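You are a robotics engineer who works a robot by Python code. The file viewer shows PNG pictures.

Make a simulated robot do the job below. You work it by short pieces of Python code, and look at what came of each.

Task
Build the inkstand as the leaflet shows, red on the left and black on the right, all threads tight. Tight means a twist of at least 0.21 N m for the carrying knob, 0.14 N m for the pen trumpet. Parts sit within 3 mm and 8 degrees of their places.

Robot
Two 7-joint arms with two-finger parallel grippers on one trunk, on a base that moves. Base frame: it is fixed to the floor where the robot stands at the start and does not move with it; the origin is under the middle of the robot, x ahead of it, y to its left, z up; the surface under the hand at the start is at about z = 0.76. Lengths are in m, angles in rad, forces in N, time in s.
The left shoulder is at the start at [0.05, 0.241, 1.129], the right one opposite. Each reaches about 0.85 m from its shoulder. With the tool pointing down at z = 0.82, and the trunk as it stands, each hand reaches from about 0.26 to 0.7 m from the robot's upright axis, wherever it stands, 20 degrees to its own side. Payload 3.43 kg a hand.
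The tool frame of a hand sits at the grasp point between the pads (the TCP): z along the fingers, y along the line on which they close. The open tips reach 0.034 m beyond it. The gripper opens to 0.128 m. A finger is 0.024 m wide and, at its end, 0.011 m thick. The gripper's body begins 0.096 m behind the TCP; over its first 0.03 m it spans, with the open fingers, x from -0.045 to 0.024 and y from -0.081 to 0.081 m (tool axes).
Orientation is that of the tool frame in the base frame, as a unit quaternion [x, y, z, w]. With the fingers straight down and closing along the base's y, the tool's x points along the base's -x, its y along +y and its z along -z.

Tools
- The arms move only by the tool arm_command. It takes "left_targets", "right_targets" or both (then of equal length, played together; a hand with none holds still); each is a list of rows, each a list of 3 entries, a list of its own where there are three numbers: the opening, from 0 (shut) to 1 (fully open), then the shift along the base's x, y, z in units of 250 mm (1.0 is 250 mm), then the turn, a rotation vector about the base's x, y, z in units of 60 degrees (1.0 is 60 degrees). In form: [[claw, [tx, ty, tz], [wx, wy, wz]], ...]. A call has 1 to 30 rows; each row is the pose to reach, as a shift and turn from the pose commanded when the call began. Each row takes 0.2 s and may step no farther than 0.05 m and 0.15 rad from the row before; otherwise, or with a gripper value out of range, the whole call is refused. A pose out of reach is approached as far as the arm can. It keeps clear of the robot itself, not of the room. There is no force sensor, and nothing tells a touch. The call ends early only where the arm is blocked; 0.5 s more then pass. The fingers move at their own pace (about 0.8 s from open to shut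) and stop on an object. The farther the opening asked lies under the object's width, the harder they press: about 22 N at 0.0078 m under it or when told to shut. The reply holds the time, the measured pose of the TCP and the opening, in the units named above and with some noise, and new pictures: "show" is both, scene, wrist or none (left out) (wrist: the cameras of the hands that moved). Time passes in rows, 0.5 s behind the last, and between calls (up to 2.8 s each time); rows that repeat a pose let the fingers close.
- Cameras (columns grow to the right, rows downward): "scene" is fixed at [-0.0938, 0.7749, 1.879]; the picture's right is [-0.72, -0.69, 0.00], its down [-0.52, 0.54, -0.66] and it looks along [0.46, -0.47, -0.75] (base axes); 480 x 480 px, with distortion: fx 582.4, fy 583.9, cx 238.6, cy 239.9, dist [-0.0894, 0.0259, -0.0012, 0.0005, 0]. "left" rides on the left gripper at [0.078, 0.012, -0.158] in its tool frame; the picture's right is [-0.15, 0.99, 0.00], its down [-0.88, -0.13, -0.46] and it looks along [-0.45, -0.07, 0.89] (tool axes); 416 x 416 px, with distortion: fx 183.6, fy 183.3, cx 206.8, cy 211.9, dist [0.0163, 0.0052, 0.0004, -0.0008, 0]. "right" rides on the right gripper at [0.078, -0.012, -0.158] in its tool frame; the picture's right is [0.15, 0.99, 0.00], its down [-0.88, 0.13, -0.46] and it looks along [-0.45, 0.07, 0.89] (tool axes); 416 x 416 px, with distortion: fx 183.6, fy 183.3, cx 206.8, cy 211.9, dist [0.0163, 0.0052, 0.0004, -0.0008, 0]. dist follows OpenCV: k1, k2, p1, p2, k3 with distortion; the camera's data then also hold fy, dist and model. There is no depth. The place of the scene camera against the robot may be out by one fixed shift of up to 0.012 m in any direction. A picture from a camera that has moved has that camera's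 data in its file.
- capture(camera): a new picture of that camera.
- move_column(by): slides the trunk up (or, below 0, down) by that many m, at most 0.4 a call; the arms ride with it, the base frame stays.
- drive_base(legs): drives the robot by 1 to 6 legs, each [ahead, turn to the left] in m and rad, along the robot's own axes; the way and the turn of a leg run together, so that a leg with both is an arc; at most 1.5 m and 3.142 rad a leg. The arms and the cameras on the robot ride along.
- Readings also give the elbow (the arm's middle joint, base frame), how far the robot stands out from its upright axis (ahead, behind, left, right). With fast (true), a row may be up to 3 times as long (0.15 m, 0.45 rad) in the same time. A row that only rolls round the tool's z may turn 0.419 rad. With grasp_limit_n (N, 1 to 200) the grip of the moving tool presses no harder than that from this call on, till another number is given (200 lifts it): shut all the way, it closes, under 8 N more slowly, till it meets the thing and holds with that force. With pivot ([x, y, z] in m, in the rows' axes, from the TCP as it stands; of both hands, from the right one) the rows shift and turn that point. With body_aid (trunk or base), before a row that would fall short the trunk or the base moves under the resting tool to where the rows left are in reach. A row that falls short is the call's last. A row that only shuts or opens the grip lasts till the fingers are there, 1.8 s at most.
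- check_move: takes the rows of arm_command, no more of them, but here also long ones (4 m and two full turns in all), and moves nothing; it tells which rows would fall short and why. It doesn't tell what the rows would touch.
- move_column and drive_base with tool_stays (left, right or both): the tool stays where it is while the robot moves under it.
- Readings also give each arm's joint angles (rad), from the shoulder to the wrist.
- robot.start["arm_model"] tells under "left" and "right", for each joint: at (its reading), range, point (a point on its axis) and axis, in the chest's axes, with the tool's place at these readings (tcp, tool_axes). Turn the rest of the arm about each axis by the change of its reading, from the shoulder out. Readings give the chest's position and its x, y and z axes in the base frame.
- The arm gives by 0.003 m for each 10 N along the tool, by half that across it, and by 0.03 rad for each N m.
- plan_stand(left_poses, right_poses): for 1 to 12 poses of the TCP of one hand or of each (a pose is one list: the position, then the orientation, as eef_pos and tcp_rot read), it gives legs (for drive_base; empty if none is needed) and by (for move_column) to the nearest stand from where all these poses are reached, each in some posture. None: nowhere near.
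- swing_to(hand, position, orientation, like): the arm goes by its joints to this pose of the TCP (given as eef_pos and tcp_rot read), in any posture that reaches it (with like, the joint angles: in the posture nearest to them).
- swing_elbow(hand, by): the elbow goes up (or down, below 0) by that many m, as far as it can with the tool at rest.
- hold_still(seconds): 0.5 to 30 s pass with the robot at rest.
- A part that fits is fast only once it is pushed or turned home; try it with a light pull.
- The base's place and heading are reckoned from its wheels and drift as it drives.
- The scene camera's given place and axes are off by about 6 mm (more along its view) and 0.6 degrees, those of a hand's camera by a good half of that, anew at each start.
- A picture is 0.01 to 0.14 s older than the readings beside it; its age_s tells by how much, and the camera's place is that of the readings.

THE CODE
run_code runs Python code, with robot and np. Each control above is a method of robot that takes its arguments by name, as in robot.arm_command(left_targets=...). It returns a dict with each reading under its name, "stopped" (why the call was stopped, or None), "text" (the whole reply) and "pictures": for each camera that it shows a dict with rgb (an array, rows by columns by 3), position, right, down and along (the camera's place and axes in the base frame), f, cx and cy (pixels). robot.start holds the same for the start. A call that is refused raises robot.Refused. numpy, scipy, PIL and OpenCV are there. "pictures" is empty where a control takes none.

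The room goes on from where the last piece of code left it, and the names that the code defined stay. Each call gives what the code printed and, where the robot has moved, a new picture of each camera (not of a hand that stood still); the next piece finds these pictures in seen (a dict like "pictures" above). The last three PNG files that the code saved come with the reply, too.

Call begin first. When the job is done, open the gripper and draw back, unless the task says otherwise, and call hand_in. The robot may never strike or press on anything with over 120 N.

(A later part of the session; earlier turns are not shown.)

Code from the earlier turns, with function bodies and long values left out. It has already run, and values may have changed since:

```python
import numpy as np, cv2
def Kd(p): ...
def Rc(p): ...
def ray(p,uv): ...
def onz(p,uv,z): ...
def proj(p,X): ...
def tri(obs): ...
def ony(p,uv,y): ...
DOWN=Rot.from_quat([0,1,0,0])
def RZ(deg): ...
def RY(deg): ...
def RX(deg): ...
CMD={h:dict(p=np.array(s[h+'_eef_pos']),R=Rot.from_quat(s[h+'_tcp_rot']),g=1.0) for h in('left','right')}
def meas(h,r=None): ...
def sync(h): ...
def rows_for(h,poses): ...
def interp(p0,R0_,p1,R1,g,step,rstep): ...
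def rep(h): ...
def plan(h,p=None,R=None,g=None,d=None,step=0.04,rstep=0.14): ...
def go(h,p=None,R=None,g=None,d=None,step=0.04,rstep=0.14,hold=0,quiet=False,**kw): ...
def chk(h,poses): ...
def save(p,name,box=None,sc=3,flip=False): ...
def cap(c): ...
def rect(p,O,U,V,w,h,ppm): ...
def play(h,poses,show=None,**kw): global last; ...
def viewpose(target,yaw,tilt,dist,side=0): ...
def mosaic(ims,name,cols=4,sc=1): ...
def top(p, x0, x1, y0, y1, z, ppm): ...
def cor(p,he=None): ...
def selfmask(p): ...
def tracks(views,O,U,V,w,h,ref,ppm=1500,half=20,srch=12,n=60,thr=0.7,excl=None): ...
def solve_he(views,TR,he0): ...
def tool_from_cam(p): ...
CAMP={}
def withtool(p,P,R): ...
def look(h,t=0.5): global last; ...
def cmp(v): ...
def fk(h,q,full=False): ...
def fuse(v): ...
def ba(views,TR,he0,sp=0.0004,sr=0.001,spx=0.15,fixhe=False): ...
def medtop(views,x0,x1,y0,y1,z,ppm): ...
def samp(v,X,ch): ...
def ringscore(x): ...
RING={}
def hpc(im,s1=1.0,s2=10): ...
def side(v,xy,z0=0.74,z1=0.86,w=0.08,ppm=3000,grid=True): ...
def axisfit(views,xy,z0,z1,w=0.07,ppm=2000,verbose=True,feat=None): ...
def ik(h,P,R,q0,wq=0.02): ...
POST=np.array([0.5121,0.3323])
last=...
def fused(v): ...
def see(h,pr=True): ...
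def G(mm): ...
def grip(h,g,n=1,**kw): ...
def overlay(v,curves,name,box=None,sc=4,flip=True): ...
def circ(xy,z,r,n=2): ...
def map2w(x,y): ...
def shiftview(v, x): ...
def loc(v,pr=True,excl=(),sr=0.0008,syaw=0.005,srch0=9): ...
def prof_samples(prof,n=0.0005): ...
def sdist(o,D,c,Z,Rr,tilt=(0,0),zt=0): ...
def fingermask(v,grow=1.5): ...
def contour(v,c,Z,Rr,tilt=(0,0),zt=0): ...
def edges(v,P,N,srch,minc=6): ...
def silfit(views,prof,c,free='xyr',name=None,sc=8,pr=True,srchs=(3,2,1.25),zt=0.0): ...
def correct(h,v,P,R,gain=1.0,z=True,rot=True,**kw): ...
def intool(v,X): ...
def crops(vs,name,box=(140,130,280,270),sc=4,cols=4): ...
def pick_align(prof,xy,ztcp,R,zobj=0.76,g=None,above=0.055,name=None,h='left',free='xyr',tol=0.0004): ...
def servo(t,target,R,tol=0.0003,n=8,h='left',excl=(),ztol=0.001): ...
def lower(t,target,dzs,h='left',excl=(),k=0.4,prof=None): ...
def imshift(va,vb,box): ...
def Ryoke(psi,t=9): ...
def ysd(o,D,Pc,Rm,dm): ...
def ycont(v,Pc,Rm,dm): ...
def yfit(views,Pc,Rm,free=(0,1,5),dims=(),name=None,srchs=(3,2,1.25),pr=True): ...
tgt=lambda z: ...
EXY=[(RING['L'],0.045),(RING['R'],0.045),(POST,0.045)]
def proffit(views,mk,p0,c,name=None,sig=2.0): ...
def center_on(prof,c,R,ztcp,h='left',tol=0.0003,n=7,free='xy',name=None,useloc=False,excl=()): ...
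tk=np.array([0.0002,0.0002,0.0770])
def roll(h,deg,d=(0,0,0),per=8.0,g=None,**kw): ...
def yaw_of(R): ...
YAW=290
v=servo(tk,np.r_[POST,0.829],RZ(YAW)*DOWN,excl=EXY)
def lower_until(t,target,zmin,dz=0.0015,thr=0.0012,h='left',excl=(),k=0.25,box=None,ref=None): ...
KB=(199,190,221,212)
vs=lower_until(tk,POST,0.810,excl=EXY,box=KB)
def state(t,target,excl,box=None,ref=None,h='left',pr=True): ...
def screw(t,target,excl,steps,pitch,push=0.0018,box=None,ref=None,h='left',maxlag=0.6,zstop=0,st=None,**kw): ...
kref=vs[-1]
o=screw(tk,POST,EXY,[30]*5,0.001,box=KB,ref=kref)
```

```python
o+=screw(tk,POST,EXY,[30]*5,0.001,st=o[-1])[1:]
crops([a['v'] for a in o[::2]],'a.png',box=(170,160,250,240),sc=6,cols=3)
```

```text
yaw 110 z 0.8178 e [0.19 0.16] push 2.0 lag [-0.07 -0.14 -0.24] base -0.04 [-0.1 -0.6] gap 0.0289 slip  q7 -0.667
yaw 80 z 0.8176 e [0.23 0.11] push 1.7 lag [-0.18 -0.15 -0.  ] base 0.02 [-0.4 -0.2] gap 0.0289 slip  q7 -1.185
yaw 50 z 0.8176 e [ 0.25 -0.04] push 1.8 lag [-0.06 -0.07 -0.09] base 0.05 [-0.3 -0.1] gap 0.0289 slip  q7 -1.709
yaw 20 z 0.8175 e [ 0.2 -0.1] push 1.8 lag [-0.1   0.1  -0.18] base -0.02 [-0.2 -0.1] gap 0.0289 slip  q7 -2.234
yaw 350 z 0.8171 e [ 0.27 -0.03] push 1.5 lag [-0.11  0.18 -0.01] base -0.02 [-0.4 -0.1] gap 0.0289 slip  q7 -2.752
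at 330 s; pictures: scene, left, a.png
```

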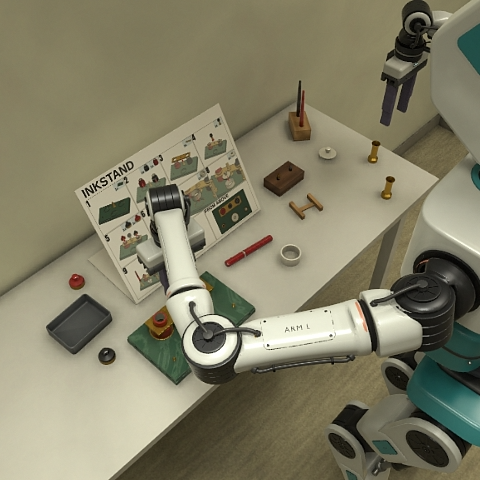

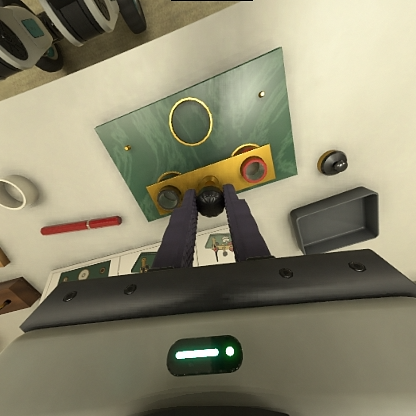

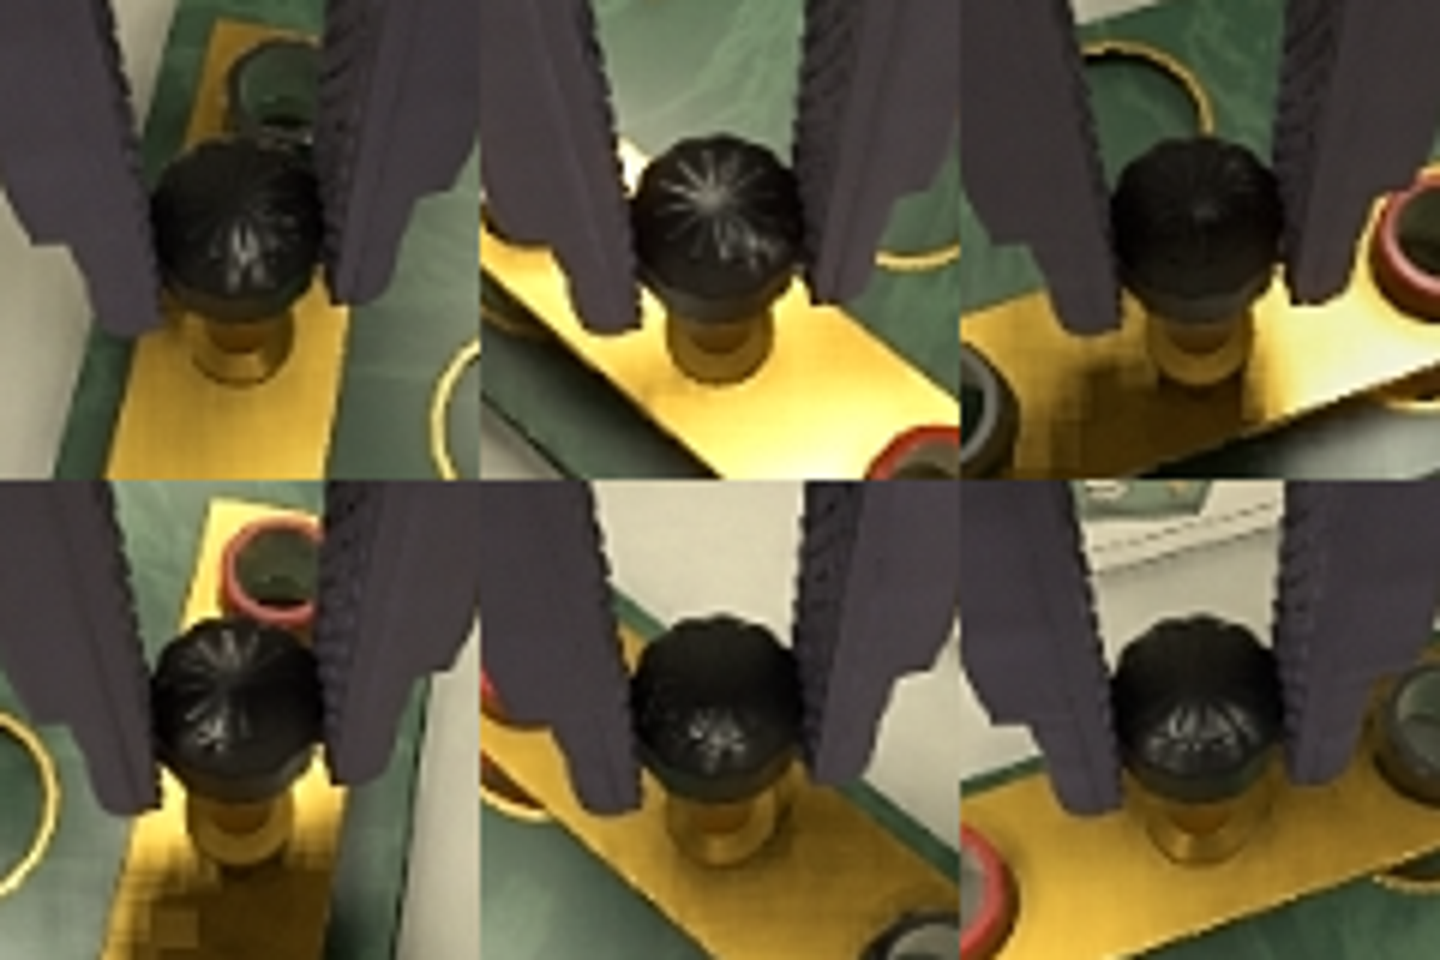

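```python
go('left',d=[0,0,0.003],step=0.002,quiet=True); st=state(tk,POST,EXY)
go('left',d=[0,0,-0.0018],step=0.002,quiet=True); st=state(tk,POST,EXY)
```

```text
yaw 350 z 0.8173 e [0.24 0.01] push -1.3 lag [-0.11  0.1  -0.02] base -0.02 [-0.2 -0.2] gap 0.0289 slip  q7 -2.751
yaw 350 z 0.8172 e [ 0.25 -0.03] push 0.4 lag [-0.08  0.11 -0.02] base -0.0 [-0.3  0.1] gap 0.0289 slip  q7 -2.752
at 332 s; pictures: scene
```

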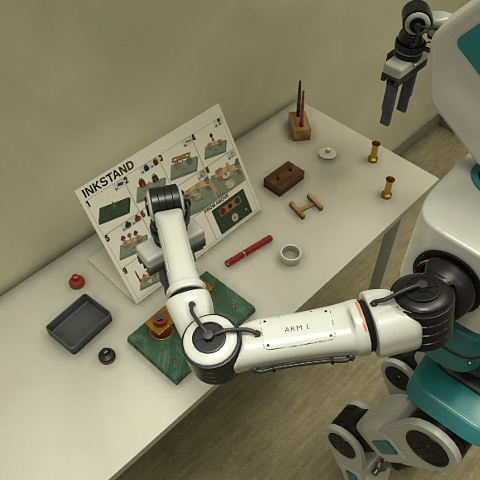

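```python
def regrip(t,target,excl,zk,back=300,gopen=41,gnear=34,h='left',**kw):
    grip(h,G(gopen))
    roll(h,back,per=22)
    v=loc(see(h,False),False,excl); e=v['tool'][0][:2]-np.array(target)[:2]
    if np.linalg.norm(e)>0.0006:
        go(h,d=np.r_[-0.6*e,0],quiet=True); v=loc(see(h,False),False,excl); e=v['tool'][0][:2]-np.array(target)[:2]
    print('regrip e',np.round(e*1000,2))
    grip(h,0,**kw)
    v=loc(see(h,False),False,excl); t=np.array([0,0,v['tool'][0][2]-zk]); return t
zk=0.8172; TOT=300
for k in range(2):
    tk=regrip(tk,POST,EXY,zk,grasp_limit_n=12)
    o=screw(tk,POST,EXY,[60]*5,0.00125,push=0.0012); zk=o[-1]['z']; TOT+=60*(len(o)-1)
print(zk,TOT)
```

```text
gap 0.0405
regrip e [-0.04 -0.49]
gap 0.029
yaw 290 z 0.8173 e [-0.06 -0.33] push 0.4 lag [0.08 0.14 0.02] base 0.0 [0.1 0.3] gap 0.0289 slip  q7 2.464
yaw 230 z 0.8168 e [-0.37 -0.21] push 0.7 lag [ 0.23 -0.01 -0.12] base -0.04 [0.1 0.3] gap 0.0289 slip  q7 1.426
yaw 170 z 0.8163 e [-0.64  0.41] push 0.8 lag [ 0.24 -0.25 -0.05] base -0.06 [ 0.5 -0.1] gap 0.0289 slip  q7 0.386
yaw 110 z 0.8167 e [0.27 0.58] push 1.7 lag [ 0.05 -0.29  0.22] base 0.05 [-0.1 -0.2] gap 0.0289 slip  q7 -0.656
yaw 50 z 0.8164 e [ 0.33 -0.17] push 1.3 lag [-0.15  0.1  -0.14] base 0.06 [-0.6  0.4] gap 0.0288 slip  q7 -1.712
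yaw 350 z 0.8159 e [ 0.07 -0.1 ] push 0.9 lag [0.12 0.3  0.03] base 0.01 [-0.9  0.4] gap 0.0288 slip  q7 -2.752
gap 0.0406
regrip e [-0.05 -0.92]
gap 0.0288
yaw 290 z 0.816 e [-0.06 -0.15] push -0.0 lag [0.1  0.13 0.19] base 0.02 [-0.   0.2] gap 0.0288 slip  q7 2.468
yaw 230 z 0.8155 e [-0.2  -0.08] push 0.6 lag [ 0.18 -0.11 -0.18] base -0.01 [0.  0.1] gap 0.0288 slip  q7 1.424
yaw 170 z 0.8149 e [-0.49  0.16] push 0.6 lag [ 0.08 -0.33 -0.08] base -0.03 [0.4 0.4] gap 0.0288 slip  q7 0.384
yaw 110 z 0.8153 e [0.39 0.12] push 1.6 lag [-0.35 -0.24 -0.27] base 0.0 [-0.3  0.1] gap 0.0288 slip  q7 -0.668
yaw 50 z 0.8151 e [ 0.35 -0.28] push 1.3 lag [-0.44  0.09 -0.23] base 0.09 [0.4 0.2] gap 0.0288 slip  q7 -1.719
yaw 350 z 0.8149 e [ 0.13 -0.26] push 1.2 lag [-0.14  0.33  0.03] base 0.06 [ 0.  -0.1] gap 0.0288 slip  q7 -2.758
0.8148884988427366 900
at 372 s; pictures: scene, left
```

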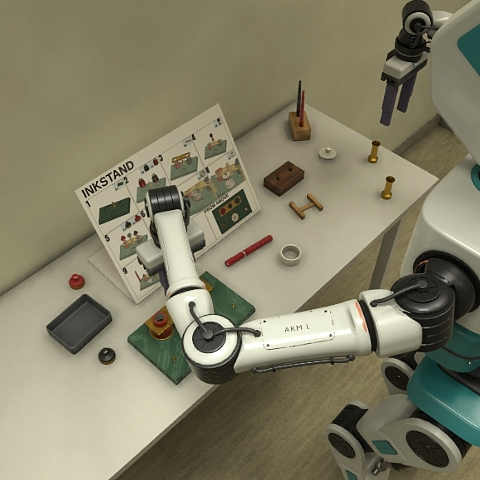

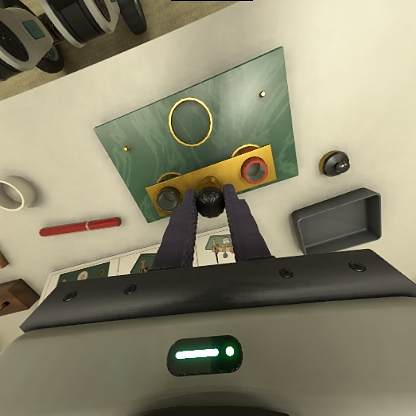

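```python
for k in range(2):
    tk=regrip(tk,POST,EXY,zk,grasp_limit_n=12)
    o=screw(tk,POST,EXY,[60]*5 if k==0 else [30]*10,0.00125,push=0.0012); zk=o[-1]['z']; TOT+=(60 if k==0 else 30)*(len(o)-1)
    if o[-1]['lag']>0.6 or abs(yaw_of(CMD['left']['R'])+10)>2: break
print(zk,TOT)
crops([o[0]['v'],o[-1]['v']],'a.png',box=(170,160,250,240),sc=8,cols=3)
```

```text
gap 0.0408
regrip e [ 0.04 -0.31]
gap 0.0286
yaw 290 z 0.8148 e [-0.02 -0.01] push 0.0 lag [0.09 0.06 0.1 ] base -0.07 [-0.4  0.6] gap 0.0286 slip  q7 2.464
yaw 230 z 0.8144 e [0.04 0.02] push 0.6 lag [ 0.09  0.04 -0.15] base 0.02 [-0.3  0.4] gap 0.0286 slip  q7 1.421
yaw 170 z 0.8142 e [-0.25  0.14] push 1.0 lag [ 0.05 -0.2  -0.06] base -0.01 [0.5 0.3] gap 0.0286 slip  q7 0.38
yaw 110 z 0.8143 e [0.38 0.03] push 1.5 lag [-0.2  -0.1  -0.25] base 0.02 [-0.6  0. ] gap 0.0286 slip  q7 -0.668
yaw 50 z 0.814 e [ 0.28 -0.32] push 1.3 lag [-0.2   0.11 -0.04] base 0.05 [-1.   0.4] gap 0.0285 slip  q7 -1.71
yaw 350 z 0.8138 e [ 0.05 -0.15] push 1.2 lag [-0.11  0.23 -0.2 ] base -0.08 [-1.3  0.4] gap 0.0285 slip  q7 -2.758
gap 0.0407
regrip e [-0.32 -0.18]
gap 0.0286
yaw 290 z 0.8138 e [ 0.21 -0.01] push 0.6 lag [ 0.13 -0.09  0.2 ] base -0.08 [-0.4  0. ] gap 0.0286 slip  q7 2.471
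yaw 260 z 0.8136 e [-0.09  0.2 ] push 1.0 lag [0.35 0.08 0.05] base 0.0 [-0.1  0. ] gap 0.0285 slip  q7 1.95
yaw 230 z 0.8134 e [-0.01  0.03] push 1.0 lag [ 0.43 -0.2  -0.06] base 0.04 [-0.4  0.6] gap 0.0285 slip  q7 1.428
yaw 200 z 0.8129 e [-0.21  0.07] push 0.8 lag [ 0.17 -0.28 -0.2 ] base 0.15 [-0.4 -0.2] gap 0.0285 slip  q7 0.908
yaw 170 z 0.8129 e [-0.05  0.01] push 1.2 lag [ 0.09 -0.38  0.12] base -0.03 [0.8 0.5] gap 0.0285 slip  q7 0.389
yaw 140 z 0.813 e [0.17 0.32] push 1.4 lag [ 0.04 -0.25 -0.02] base 0.04 [0.  0.2] gap 0.0285 slip  q7 -0.136
yaw 110 z 0.8133 e [0.49 0.19] push 1.6 lag [-0.14 -0.2   0.26] base -0.02 [-0.6 -0.2] gap 0.0285 slip  q7 -0.654
yaw 80 z 0.8131 e [ 0.49 -0.03] push 1.3 lag [-0.23 -0.17  0.01] base 0.05 [0. 0.] gap 0.0285 slip  q7 -1.185
yaw 50 z 0.8131 e [ 0.36 -0.2 ] push 1.3 lag [-0.26 -0.08  0.33] base 0.01 [ 0.  -0.1] gap 0.0285 slip  q7 -1.702
yaw 20 z 0.8128 e [ 0.26 -0.33] push 1.1 lag [-0.12  0.05  0.14] base -0.01 [0.  0.2] gap 0.0285 slip  q7 -2.227
yaw 350 z 0.8122 e [-0.04 -0.07] push 0.6 lag [0.03 0.21 0.14] base -0.02 [-0.3 -0.3] gap 0.0287 slip  q7 -2.749
0.8121812058309243 1500
at 414 s; pictures: scene, left, a.png
```

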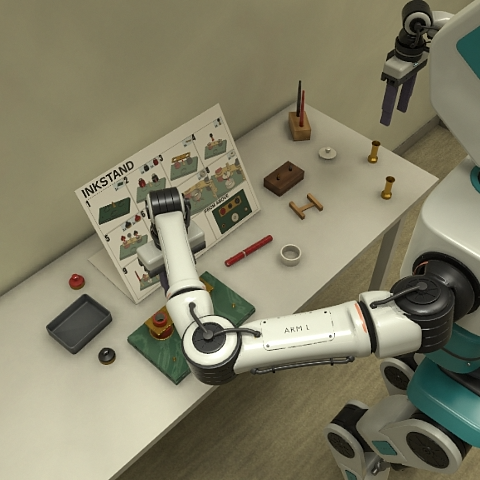

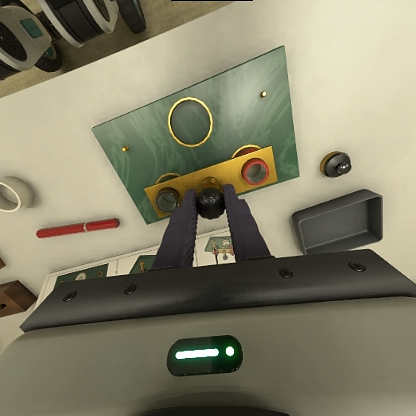

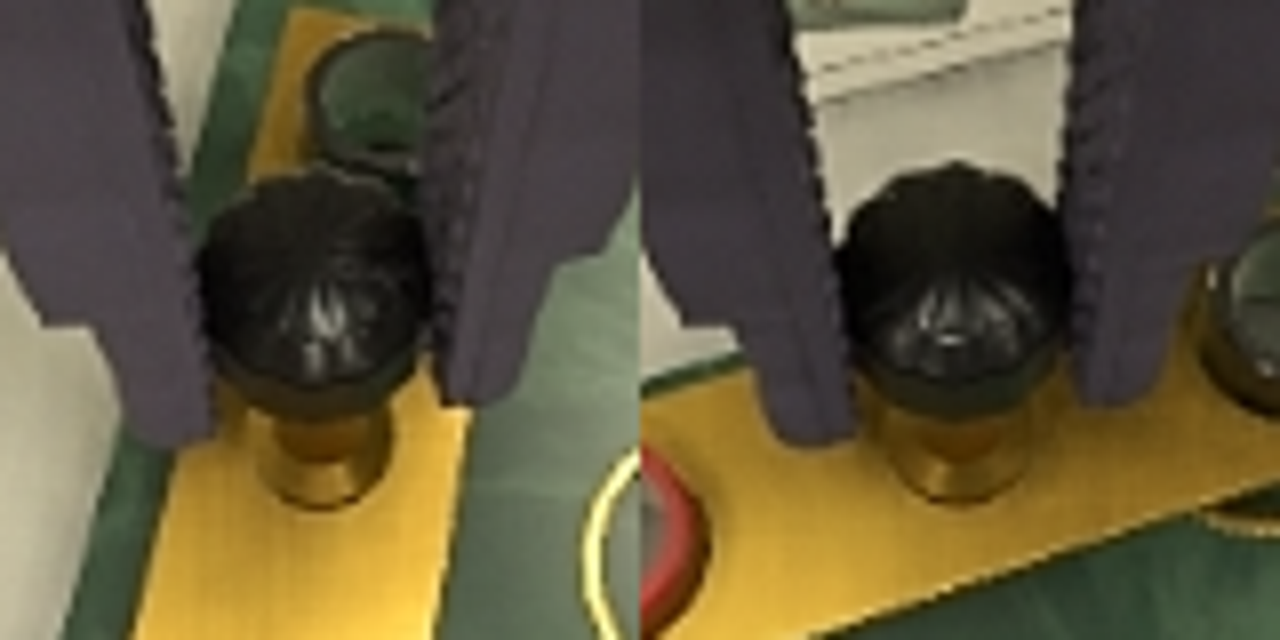

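```python
def knobtop(v,z,ppm=9000,w=0.04):
    P,R=v['tool']; U=-R.apply([0,1,0]); V_=R.apply([1,0,0]); U[2]=0;V_[2]=0
    im=rect(v,np.r_[POST,z]-(U+V_)*w/2,U,V_,w,w,ppm)
    return (255*(im/255.)**0.6).astype(np.uint8)
mosaic([knobtop(a['v'],a['z']+0.0643) for a in o],'a.png',cols=4)
```

```text
at 414 s; pictures: a.png
```

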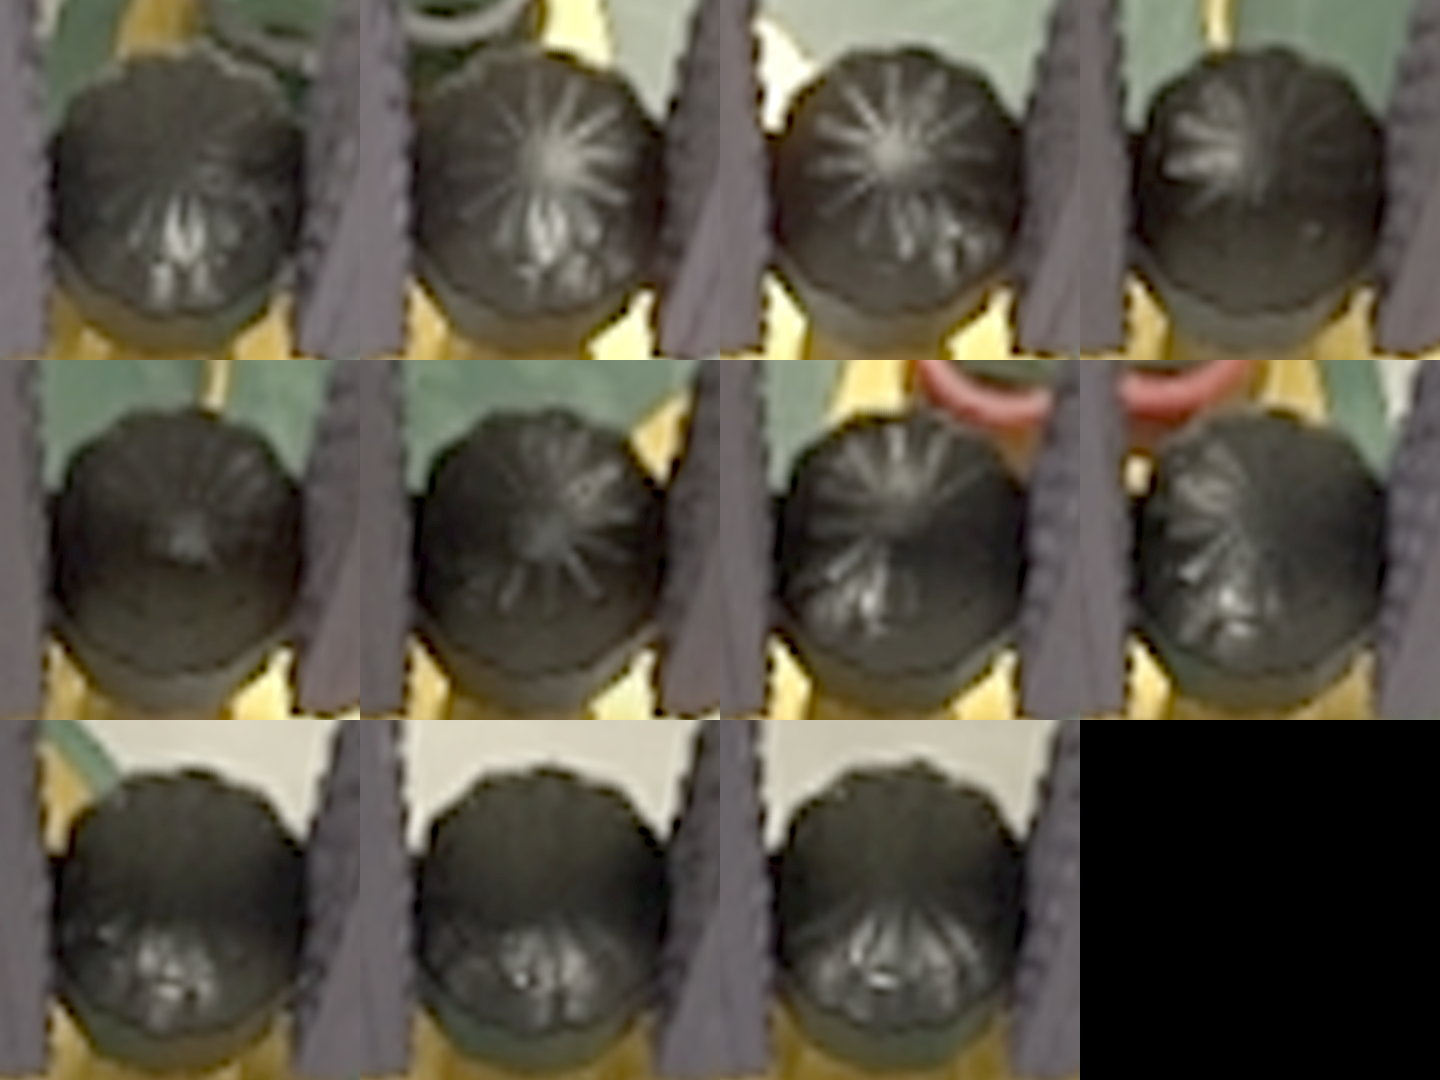

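```python
def kphase(v,zk):
    P,R=v['tool']; y0=np.radians(yaw_of(R)); a=np.radians(np.arange(-45,45,1.5)); rr=np.arange(0.0125,0.0176,0.0002)
    X=np.r_[POST,zk+0.0643]+rr[None,:,None]*np.stack([np.cos(y0+a),np.sin(y0+a),0*a],1)[:,None,:]
    uv=proj(v,X.reshape(-1,3)).reshape(len(a),len(rr),2).astype(np.float32)
    I=cv2.remap(np.log(v['rgb'].astype(np.float32).mean(2)+10),uv[...,0],uv[...,1],cv2.INTER_CUBIC)
    g=np.clip(np.diff(I,axis=1),0,None)**2; r=(g*rr[1:]).sum(1)/(g.sum(1)+1e-9)*1000
    A=np.c_[np.cos(12*a),np.sin(12*a),a*0+1,a,a*a]; c=np.linalg.lstsq(A,r,rcond=None)[0]
    return round(np.degrees(np.arctan2(c[1],c[0]))/12,1),round(np.hypot(c[0],c[1]),2)
print([kphase(a['v'],a['z']) for a in o])
tk=regrip(tk,POST,EXY,zk,grasp_limit_n=12)
o2=screw(tk,POST,EXY,[10]*5,0.00125,push=0.0008); zk=o2[-1]['z']; TOT+=50
print([kphase(a['v'],a['z']) for a in o2])
mosaic([knobtop(a['v'],a['z']+0.0643) for a in o2],'a.png',cols=3)
```

```text
[(np.float64(-11.1), np.float64(0.47)), (np.float64(-8.4), np.float64(0.79)), (np.float64(-8.6), np.float64(0.33)), (np.float64(-9.3), np.float64(0.39)), (np.float64(-9.0), np.float64(0.39)), (np.float64(-9.0), np.float64(0.35)), (np.float64(-14.7), np.float64(0.08)), (np.float64(-6.8), np.float64(0.62)), (np.float64(-9.2), np.float64(0.34)), (np.float64(-6.0), np.float64(0.35)), (np.float64(-9.5), np.float64(0.41))]
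gap 0.0408
regrip e [ 0.26 -0.03]
gap 0.0284
yaw 290 z 0.8122 e [-0.06 -0.2 ] push 0.2 lag [-0.03  0.01  0.02] base -0.02 [-0.1 -0.1] gap 0.0284 slip  q7 2.466
yaw 280 z 0.812 e [-0.08 -0.06] push 0.5 lag [0.03 0.12 0.39] base -0.01 [-0.2  0.3] gap 0.0291 slip  q7 2.299
yaw 270 z 0.8123 e [-0.14 -0.04] push 1.0 lag [0.06 0.08 0.5 ] base 0.11 [-0.2  0.3] gap 0.0293 slip  q7 2.126
yaw 260 z 0.8125 e [-0.16 -0.13] push 1.1 lag [0.07 0.05 0.25] base 0.06 [0. 0.] gap 0.0286 slip  q7 1.95
yaw 250 z 0.8124 e [-0.08 -0.01] push 0.8 lag [0.07 0.03 0.42] base -0.01 [-0.2 -0.1] gap 0.0286 slip  q7 1.78
yaw 240 z 0.8121 e [-0.19 -0.08] push 0.6 lag [0.1  0.04 0.  ] base 0.0 [ 0.2 -0.6] gap 0.0293 slip  q7 1.599
[(np.float64(-8.4), np.float64(0.21)), (np.float64(1.6), np.float64(0.53)), (np.float64(-11.5), np.float64(0.24)), (np.float64(-11.7), np.float64(0.55)), (np.float64(-2.7), np.float64(0.27)), (np.float64(7.9), np.float64(0.27))]
at 428 s; pictures: scene, left, a.png
```

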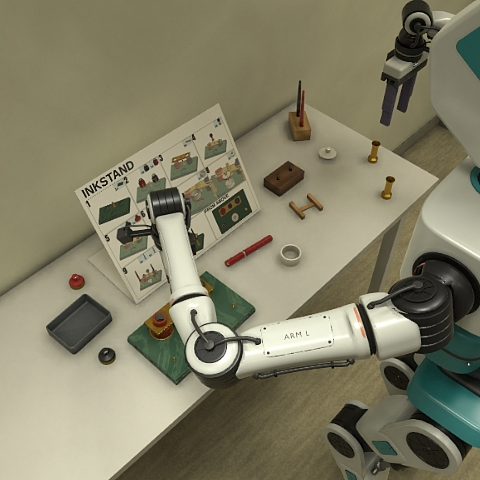

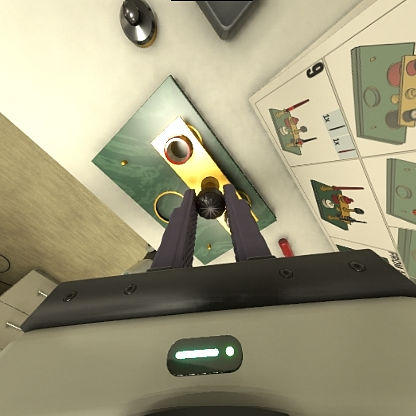

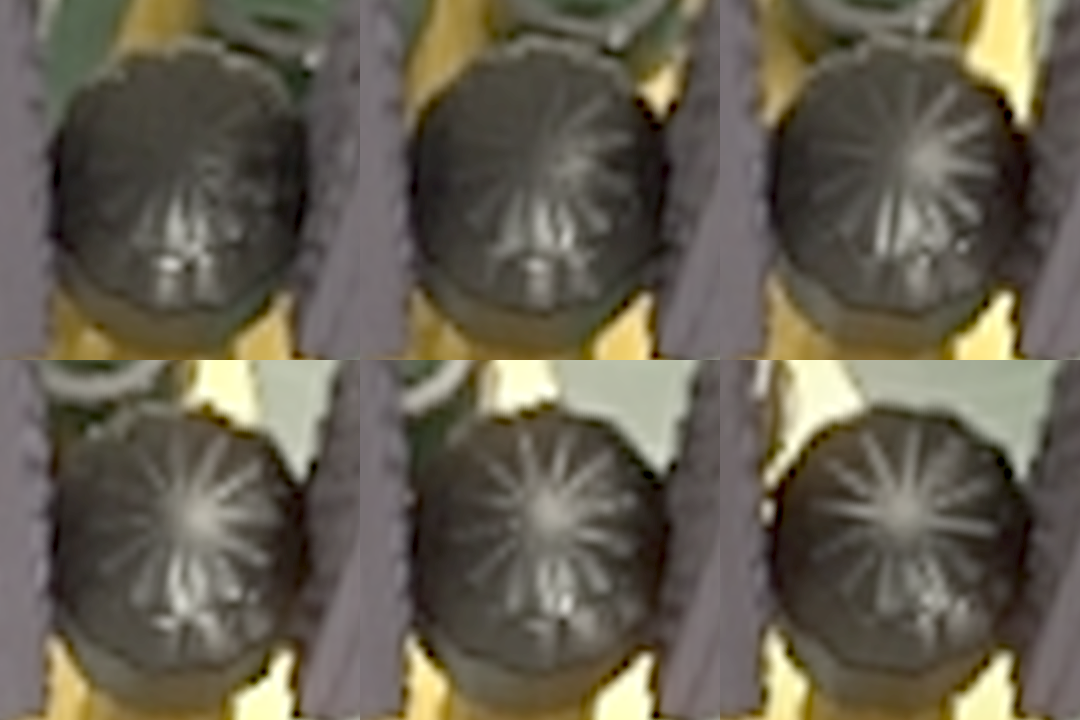

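```python
grip('left',G(44))
go('left',d=[0,0,0.06],step=0.015,quiet=True)
VK=[loc(see('left'),excl=EXY)]
roll('left',-120,per=20,g=1); VK.append(loc(see('left'),excl=EXY))
roll('left',-100,per=20)
print(yaw_of(CMD['left']['R']))
Rv=RZ(-25)*RY(-70)*DOWN
Pv=np.array([0.455,0.36,0.885])
ps=plan('left',[0.45,0.37,0.95],RZ(0)*RY(-30)*DOWN); chk('left',ps+interp(ps[-1][0],ps[-1][1],Pv,Rv,1,0.04,0.14))
print(Pv+Rv.apply(CAMP['left']))
```

```text
gap 0.0445
left fused [0.5119 0.3324 0.9455] err [1.  0.  0.2] [0.09 0.03 0.  ] gap 0.0445 q [1.321, 0.888, -1.105, 1.51, -1.751, 1.829, 1.609]
loc n 75 res px 0.06 shift mm [ 0.08 -0.17  0.66] deg [-0.01 -0.    0.01] tool [0.512  0.3322 0.9461]
left fused [0.5119 0.3324 0.9458] err [0.9 0.1 0.5] [-0.22 -0.21  0.07] gap 0.1279 q [1.363, 0.906, -1.171, 1.515, -1.712, 1.792, -0.48]
loc n 101 res px 0.06 shift mm [ 0.15 -0.08  0.86] deg [-0.    0.    0.05] tool [0.512  0.3324 0.9467]
20.000000000000284
left hand would fall short: row 11 (row 11: joint 3, 5 at its end (1 is at the shoulder); short by 0.006 m and 0.07 rad; another posture of the arm reaches the last pose; with body_aid the robot looks for a place from which the rows are in reach)
[0.3013 0.4449 0.8657]
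at 434 s; pictures: scene, left
```

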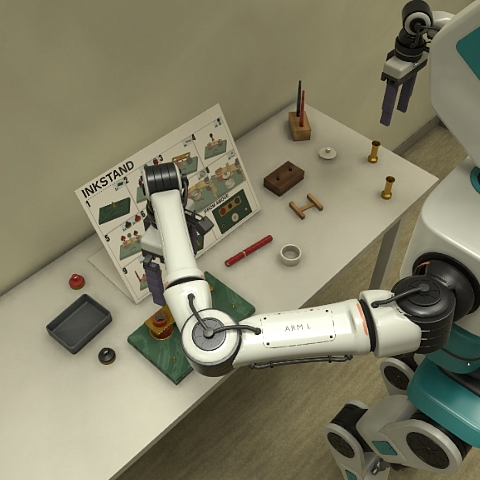

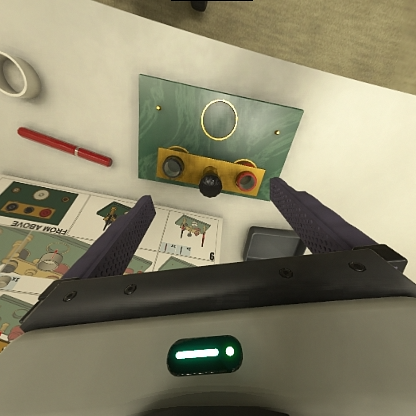

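```python
def try_go(h,way,g=None,**kw):
    ps=[];p0,R0_=CMD[h]['p'],CMD[h]['R']; g=CMD[h]['g'] if g is None else g
    for P,R in way:
        ps+=interp(p0,R0_,np.array(P,float),R,g,kw.get('step',0.04),0.14); p0,R0_=ps[-1][0],ps[-1][1]
    sub=ps if len(ps)<=30 else [ps[int(i)] for i in np.linspace(0,len(ps)-1,30)]
    r=robot.check_move(**{h+'_targets':rows_for(h,sub)})
    if 'every row' not in r['text']: print(r['text']); return False
    return play(h,ps)
Rv=RZ(-45)*RY(-68)*DOWN; Pv=np.r_[POST+RZ(-45).apply([-0.03,0,0])[:2],0.875]
ok=try_go('left',[([0.45,0.40,0.96],RZ(5)*DOWN),([0.45,0.40,0.96],RZ(-30)*RY(-45)*DOWN),(Pv+[-0.04,0.04,0.03],Rv),(Pv,Rv)])
if ok:
    v=loc(see('left'),excl=EXY); VK.append(v)
    save(side(v,POST,0.79,0.89,0.10,11000)[0],'a.png',sc=1)
```

```text
left hand would fall short: row 9, 10, 11, 12, 13, 14, 15, 16, 17 (row 9: joint 7 at its end (1 is at the shoulder); short by 0.001 m and 0.087 rad; another posture of the arm reaches the last pose; with body_aid the robot looks for a place from which the rows are in reach)
at 434 s; pictures: scene
```

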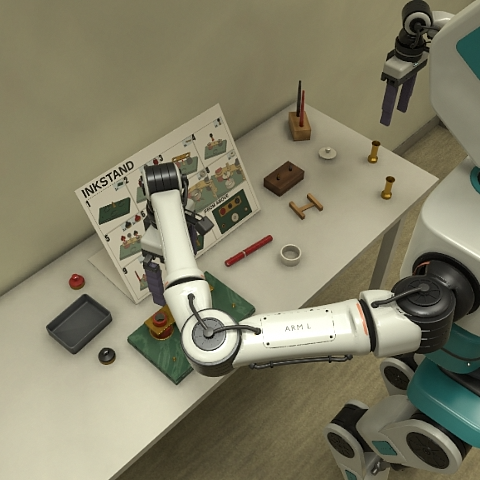

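```python
for yw,tl in((0,66),(-10,62),(0,60),(0,55),(0,50)):
    Rv=RZ(yw)*RY(-tl)*DOWN; Pv=np.r_[POST+RZ(yw).apply([0.0,0,0])[:2],0.872]
    ok=try_go('left',[([0.50,0.34,0.95],RZ(5)*DOWN),([0.50,0.34,0.95],Rv),(Pv,Rv)],step=0.025)
    if ok: break
if ok:
    v=loc(see('left'),excl=EXY); VK.append(v)
    save(side(v,POST,0.79,0.89,0.10,11000)[0],'a.png',sc=1)
```

```text
left hand would fall short: row 11 (row 11: joint 5 at its end (1 is at the shoulder); short by 0.0 m and 0.105 rad; another posture of the arm reaches the last pose; with body_aid the robot looks for a place from which the rows are in reach)
left hand would fall short: row 11 (row 11: joint 5 at its end (1 is at the shoulder); short by 0.014 m and 0.0 rad; another posture of the arm reaches the last pose; with body_aid the robot looks for a place from which the rows are in reach)
left fused [0.5125 0.331  0.8729] err [ 0.4 -1.3  0.9] [ 0.04 -0.01 -0.14] gap 0.1279 q [-0.129, 0.661, -0.014, 2.183, -2.861, 0.946, -2.684]
loc n 66 res px 0.13 shift mm [1.19 0.57 0.52] deg [-0.12 -0.01 -0.13] tool [0.5137 0.3316 0.8734]
at 439 s; pictures: scene, left, a.png
```

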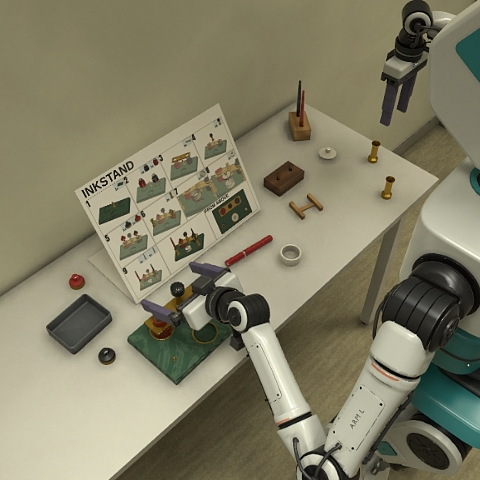

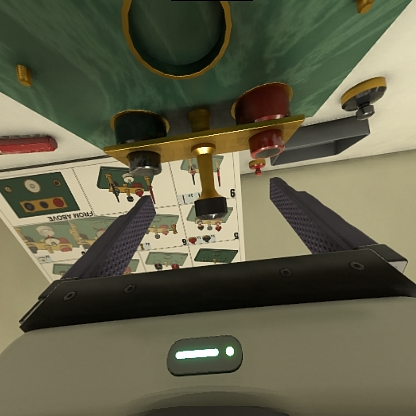

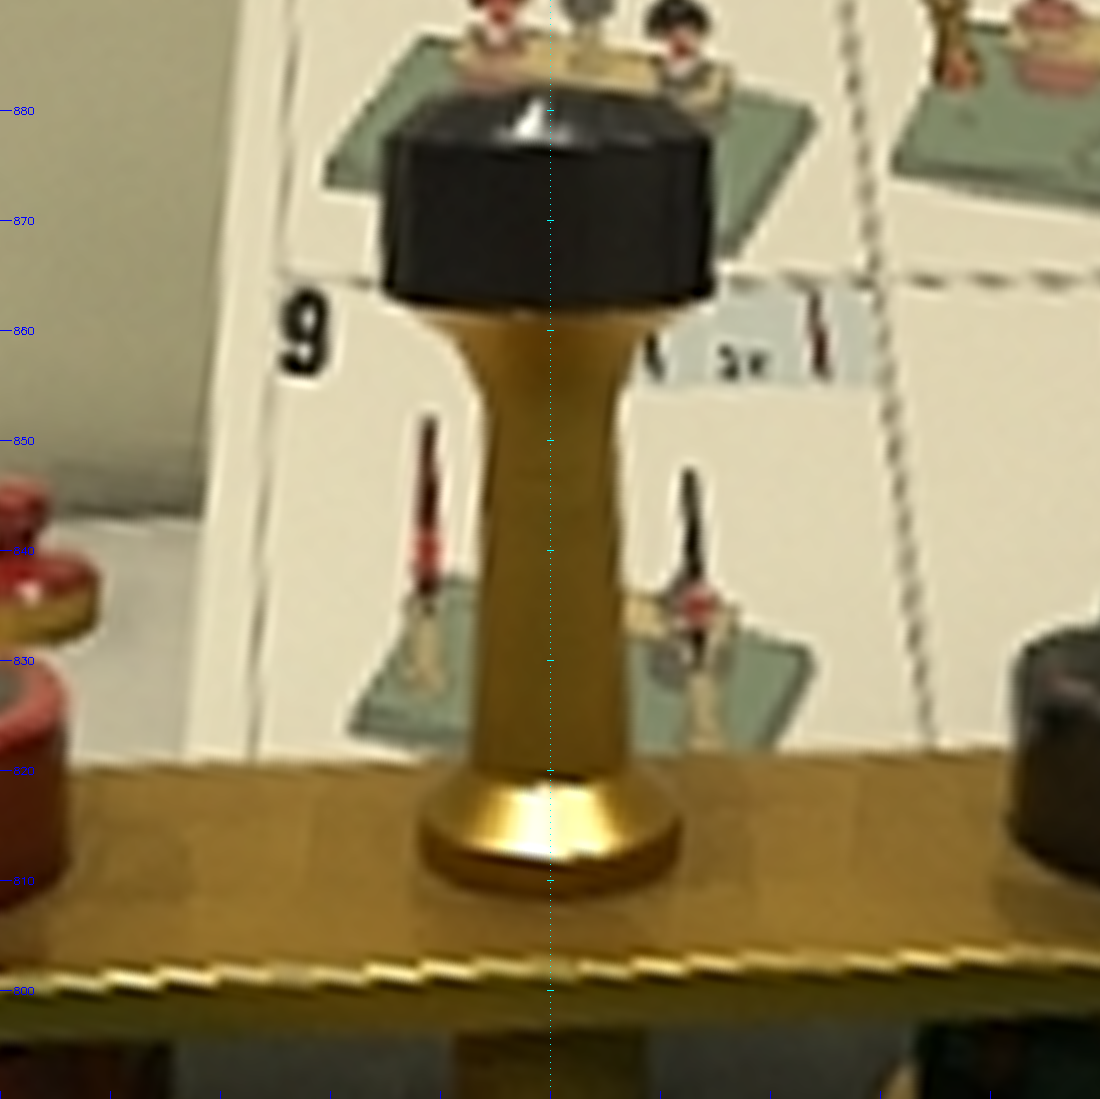

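```python
print(last['left_elbow'])
vlow=v
save(vlow,'a.png',box=(0,0,416,230),sc=4,flip=True)
ok=try_go('left',[([0.50,0.34,0.95],Rv),([0.50,0.34,0.95],RZ(5)*DOWN)],step=0.025); rep('left'); print(last['left_elbow'])
```

```text
[0.0381, 0.4337, 0.901]
left p [0.5019 0.3393 0.9505] err mm [ 1.9 -0.7  0.5] rot err deg [-0.02  0.57 -0.07] gap 0.1279 q [1.098, 0.817, -0.737, 1.546, -1.932, 2.021, -2.541] t 441.7
[0.2567, 0.4574, 1.0668]
at 442 s; pictures: scene, left, a.png
```

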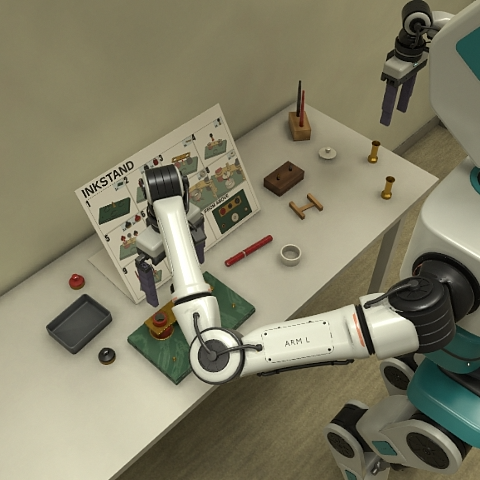

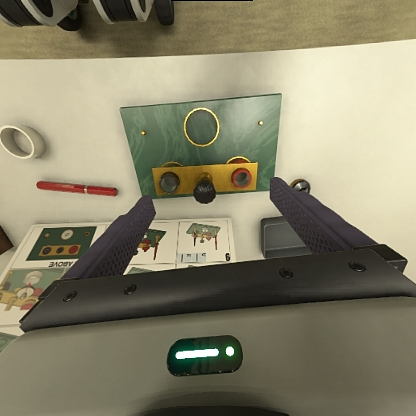

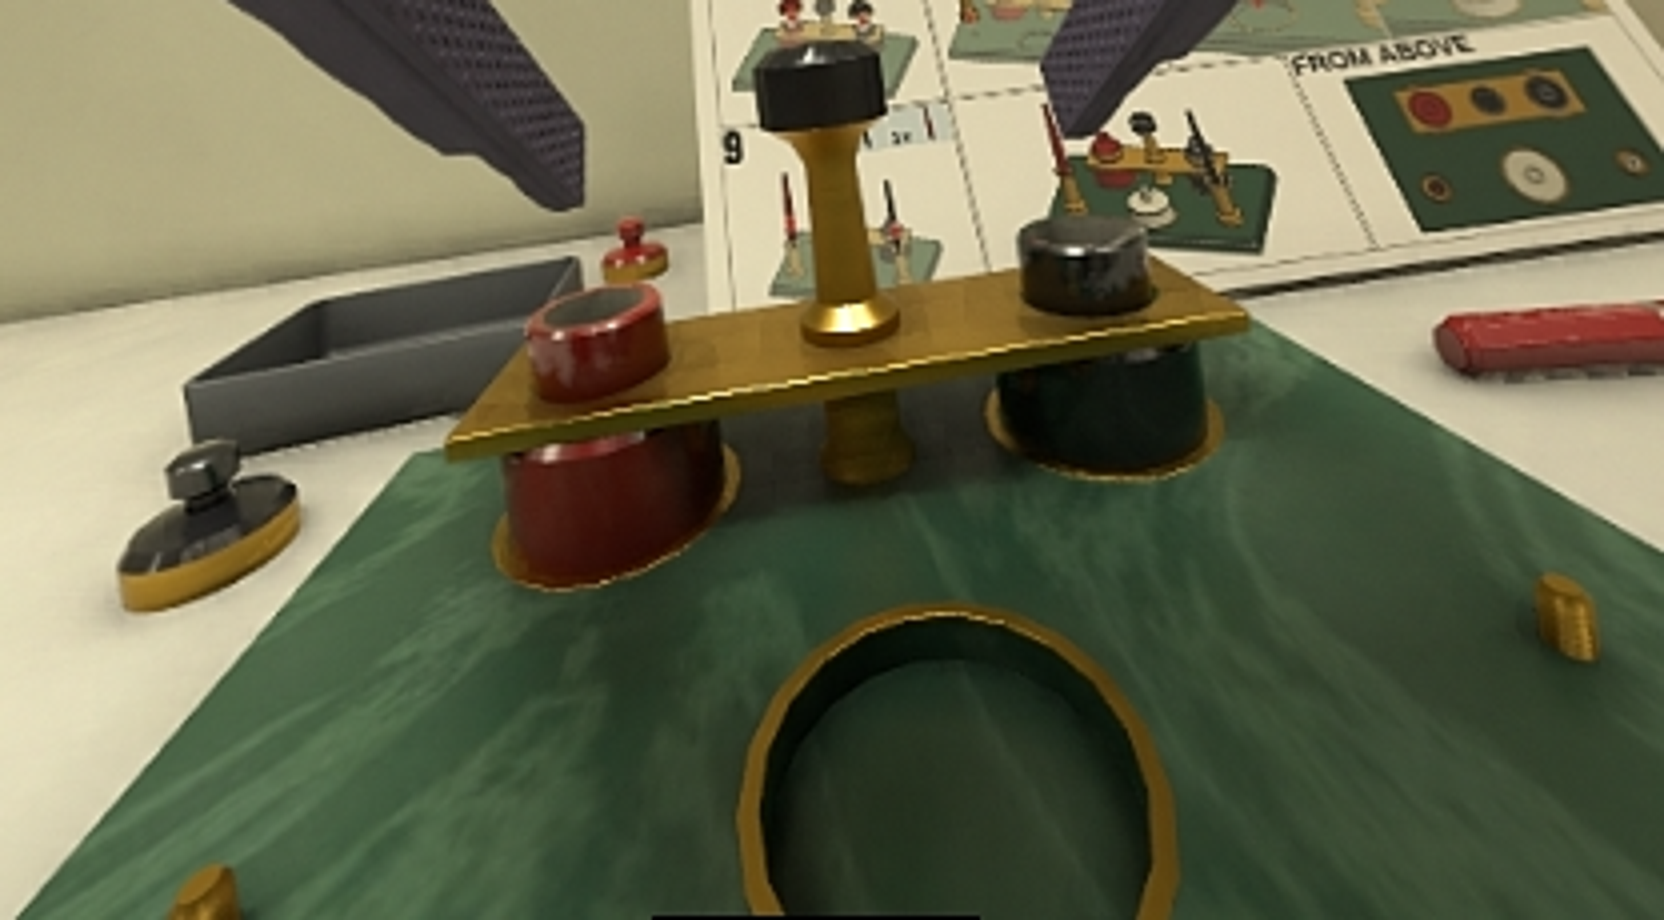

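```python
go('left',np.r_[POST-[0.001,0],0.94],RZ(5)*DOWN,g=G(46),quiet=True); roll('left',75,per=20)
zk=0.8135; tk=np.array([0,0,0.076])
v=servo(tk,np.r_[POST,zk],RZ(80)*DOWN,excl=EXY,tol=0.0005,n=5)
free=[]
for i in range(7):
    roll('left',-3); st=state(tk,POST,EXY,pr=False); free.append(st['lag']); print('free',round(yaw_of(CMD['left']['R'])),round(st['lag'],2),np.round(st['e']*1000,2),kphase(st['v'],zk))
print('free mean',np.mean(free))
grip('left',0,grasp_limit_n=19)
o=[state(tk,POST,EXY)]
for i in range(8):
    roll('left',-3); st=state(tk,POST,EXY); o.append(st); print('    phase',kphase(st['v'],zk),'twist Nm',round(np.radians(st['lag']-np.mean(free))/0.03,2))
    if st['lag']-np.mean(free)>0.85 or abs(st['byaw'])>0.5: break
```

```text
servo e mm [ 0.21  0.23 51.3 ] rot [-0.15 -0.1   0.08]
  servo e mm [ 0.52 -0.34  5.01] rot [-0.17 -0.11  0.1 ]
  servo e mm [ 0.22 -0.05 -0.05] rot [-0.14 -0.09  0.09]
free 77 0.12 [ 0.26 -0.13] (np.float64(-7.1), np.float64(0.49))
free 74 0.04 [ 0.26 -0.05] (np.float64(-6.8), np.float64(0.42))
free 71 0.12 [ 0.23 -0.03] (np.float64(-4.9), np.float64(0.48))
free 68 0.12 [ 0.31 -0.  ] (np.float64(-0.3), np.float64(0.42))
free 65 0.11 [ 0.38 -0.02] (np.float64(3.3), np.float64(0.12))
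free 62 0.09 [0.37 0.09] (np.float64(4.3), np.float64(0.23))
free 59 0.09 [0.45 0.12] (np.float64(6.7), np.float64(0.29))
free mean 0.09784452497566765
gap 0.0291
yaw 59 z 0.8136 e [0.54 0.09] push 0.3 lag [-0.15 -0.01  0.09] base 0.01 [-0.3  0.1] gap 0.0291 slip  q7 -1.559
yaw 56 z 0.8136 e [0.5 0.1] push 0.3 lag [-0.1  -0.04  0.39] base 0.06 [-0.1  0.2] gap 0.0288 slip  q7 -1.606
    phase (np.float64(9.5), np.float64(0.31)) twist Nm 0.17
yaw 53 z 0.8137 e [0.51 0.11] push 0.4 lag [-0.18 -0.03  0.2 ] base 0.01 [-0. -0.] gap 0.029 slip  q7 -1.662
    phase (np.float64(13.1), np.float64(0.3)) twist Nm 0.06
yaw 50 z 0.8136 e [0.47 0.03] push 0.3 lag [-0.15 -0.03  0.37] base 0.07 [0.2 0.3] gap 0.0289 slip  q7 -1.71
    phase (np.float64(-13.3), np.float64(0.37)) twist Nm 0.16
yaw 47 z 0.8137 e [ 0.42 -0.03] push 0.4 lag [-0.12 -0.03  0.28] base 0.05 [ 0.  -0.1] gap 0.0285 slip  q7 -1.765
    phase (np.float64(-10.5), np.float64(0.41)) twist Nm 0.11
yaw 44 z 0.8136 e [0.61 0.04] push 0.3 lag [-0.1   0.01  0.57] base 0.1 [-0.4  0.3] gap 0.0286 slip  q7 -1.812
    phase (np.float64(-8.1), np.float64(0.37)) twist Nm 0.27
yaw 41 z 0.8136 e [ 0.39 -0.12] push 0.3 lag [-0.1   0.03  0.24] base 0.07 [-0.2  0.1] gap 0.0282 slip  q7 -1.869
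    phase (np.float64(-6.2), np.float64(0.42)) twist Nm 0.08
yaw 38 z 0.8136 e [ 0.39 -0.11] push 0.3 lag [-0.12  0.07  0.51] base 0.0 [-0.4 -0. ] gap 0.0285 slip  q7 -1.916
    phase (np.float64(-5.9), np.float64(0.44)) twist Nm 0.24
yaw 35 z 0.8136 e [ 0.43 -0.1 ] push 0.3 lag [-0.16  0.07  0.47] base 0.09 [-0.3 -0.3] gap 0.0285 slip  q7 -1.97
    phase (np.float64(-5.4), np.float64(0.43)) twist Nm 0.22
at 464 s; pictures: scene, left
```

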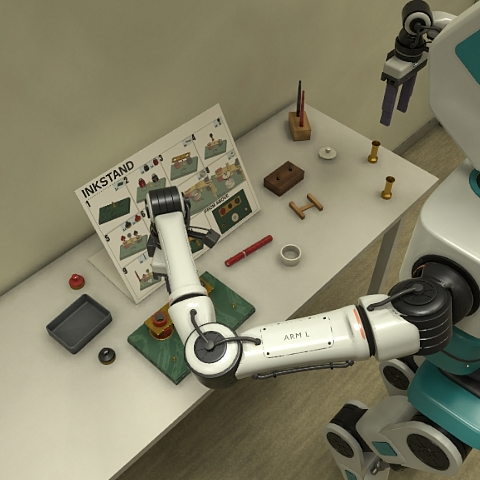

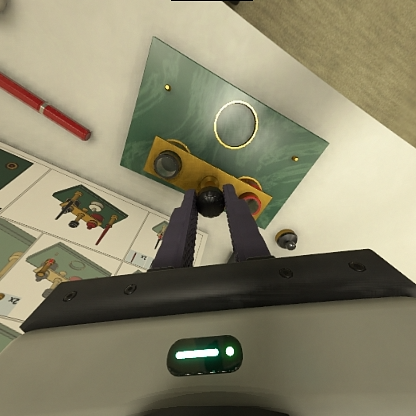

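```python
F0=np.mean(free)
def tstep(dg,t,target,excl,ph=None,**kw):
    roll('left',-dg,**kw); l0=np.degrees((meas('left')[1]*CMD['left']['R'].inv()).as_rotvec()[2])
    st=state(t,target,excl,pr=False); lv=st['lag']-st['byaw']
    print('yaw',round(yaw_of(CMD['left']['R'])%360,1),'lag now/held/vision',round(l0,2),round(st['lag'],2),round(lv,2),'Nm',round(np.radians(st['lag']-F0)/0.03,2),'gap',st['gap'],'z',round(st['z'],4),'e',np.round(st['e']*1000,2),'phase',ph(st['v']) if ph else '')
    return st
grip('left',0,grasp_limit_n=200)
for i in range(8):
    st=tstep(3,tk,POST,EXY,lambda v:tuple(map(float,kphase(v,zk)))); o.append(st)
    if st['lag']-F0>0.8 or abs(st['byaw'])>0.5: break
```

```text
gap 0.0283
yaw 32.0 lag now/held/vision 0.77 0.63 0.57 Nm 0.31 gap 0.0283 z 0.8135 e [ 0.42 -0.11] phase (-5.5, 0.45)
yaw 29.0 lag now/held/vision 0.91 0.59 0.6 Nm 0.29 gap 0.0283 z 0.8134 e [ 0.44 -0.18] phase (-5.6, 0.46)
yaw 26.0 lag now/held/vision 0.82 0.54 0.55 Nm 0.26 gap 0.0283 z 0.8135 e [ 0.41 -0.11] phase (-5.3, 0.46)
yaw 23.0 lag now/held/vision 0.65 0.6 0.58 Nm 0.29 gap 0.0283 z 0.8135 e [ 0.42 -0.18] phase (-5.6, 0.46)
yaw 20.0 lag now/held/vision 0.85 0.6 0.61 Nm 0.29 gap 0.0283 z 0.8135 e [ 0.41 -0.14] phase (-5.4, 0.46)
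yaw 17.0 lag now/held/vision 0.83 0.57 0.59 Nm 0.27 gap 0.0283 z 0.8136 e [ 0.33 -0.16] phase (-5.4, 0.48)
yaw 14.0 lag now/held/vision 0.95 0.8 0.72 Nm 0.41 gap 0.0284 z 0.8134 e [ 0.45 -0.19] phase (-5.2, 0.47)
yaw 11.0 lag now/held/vision 0.93 0.69 0.67 Nm 0.35 gap 0.0284 z 0.8134 e [ 0.52 -0.13] phase (-4.5, 0.43)
at 473 s; pictures: scene, left
```

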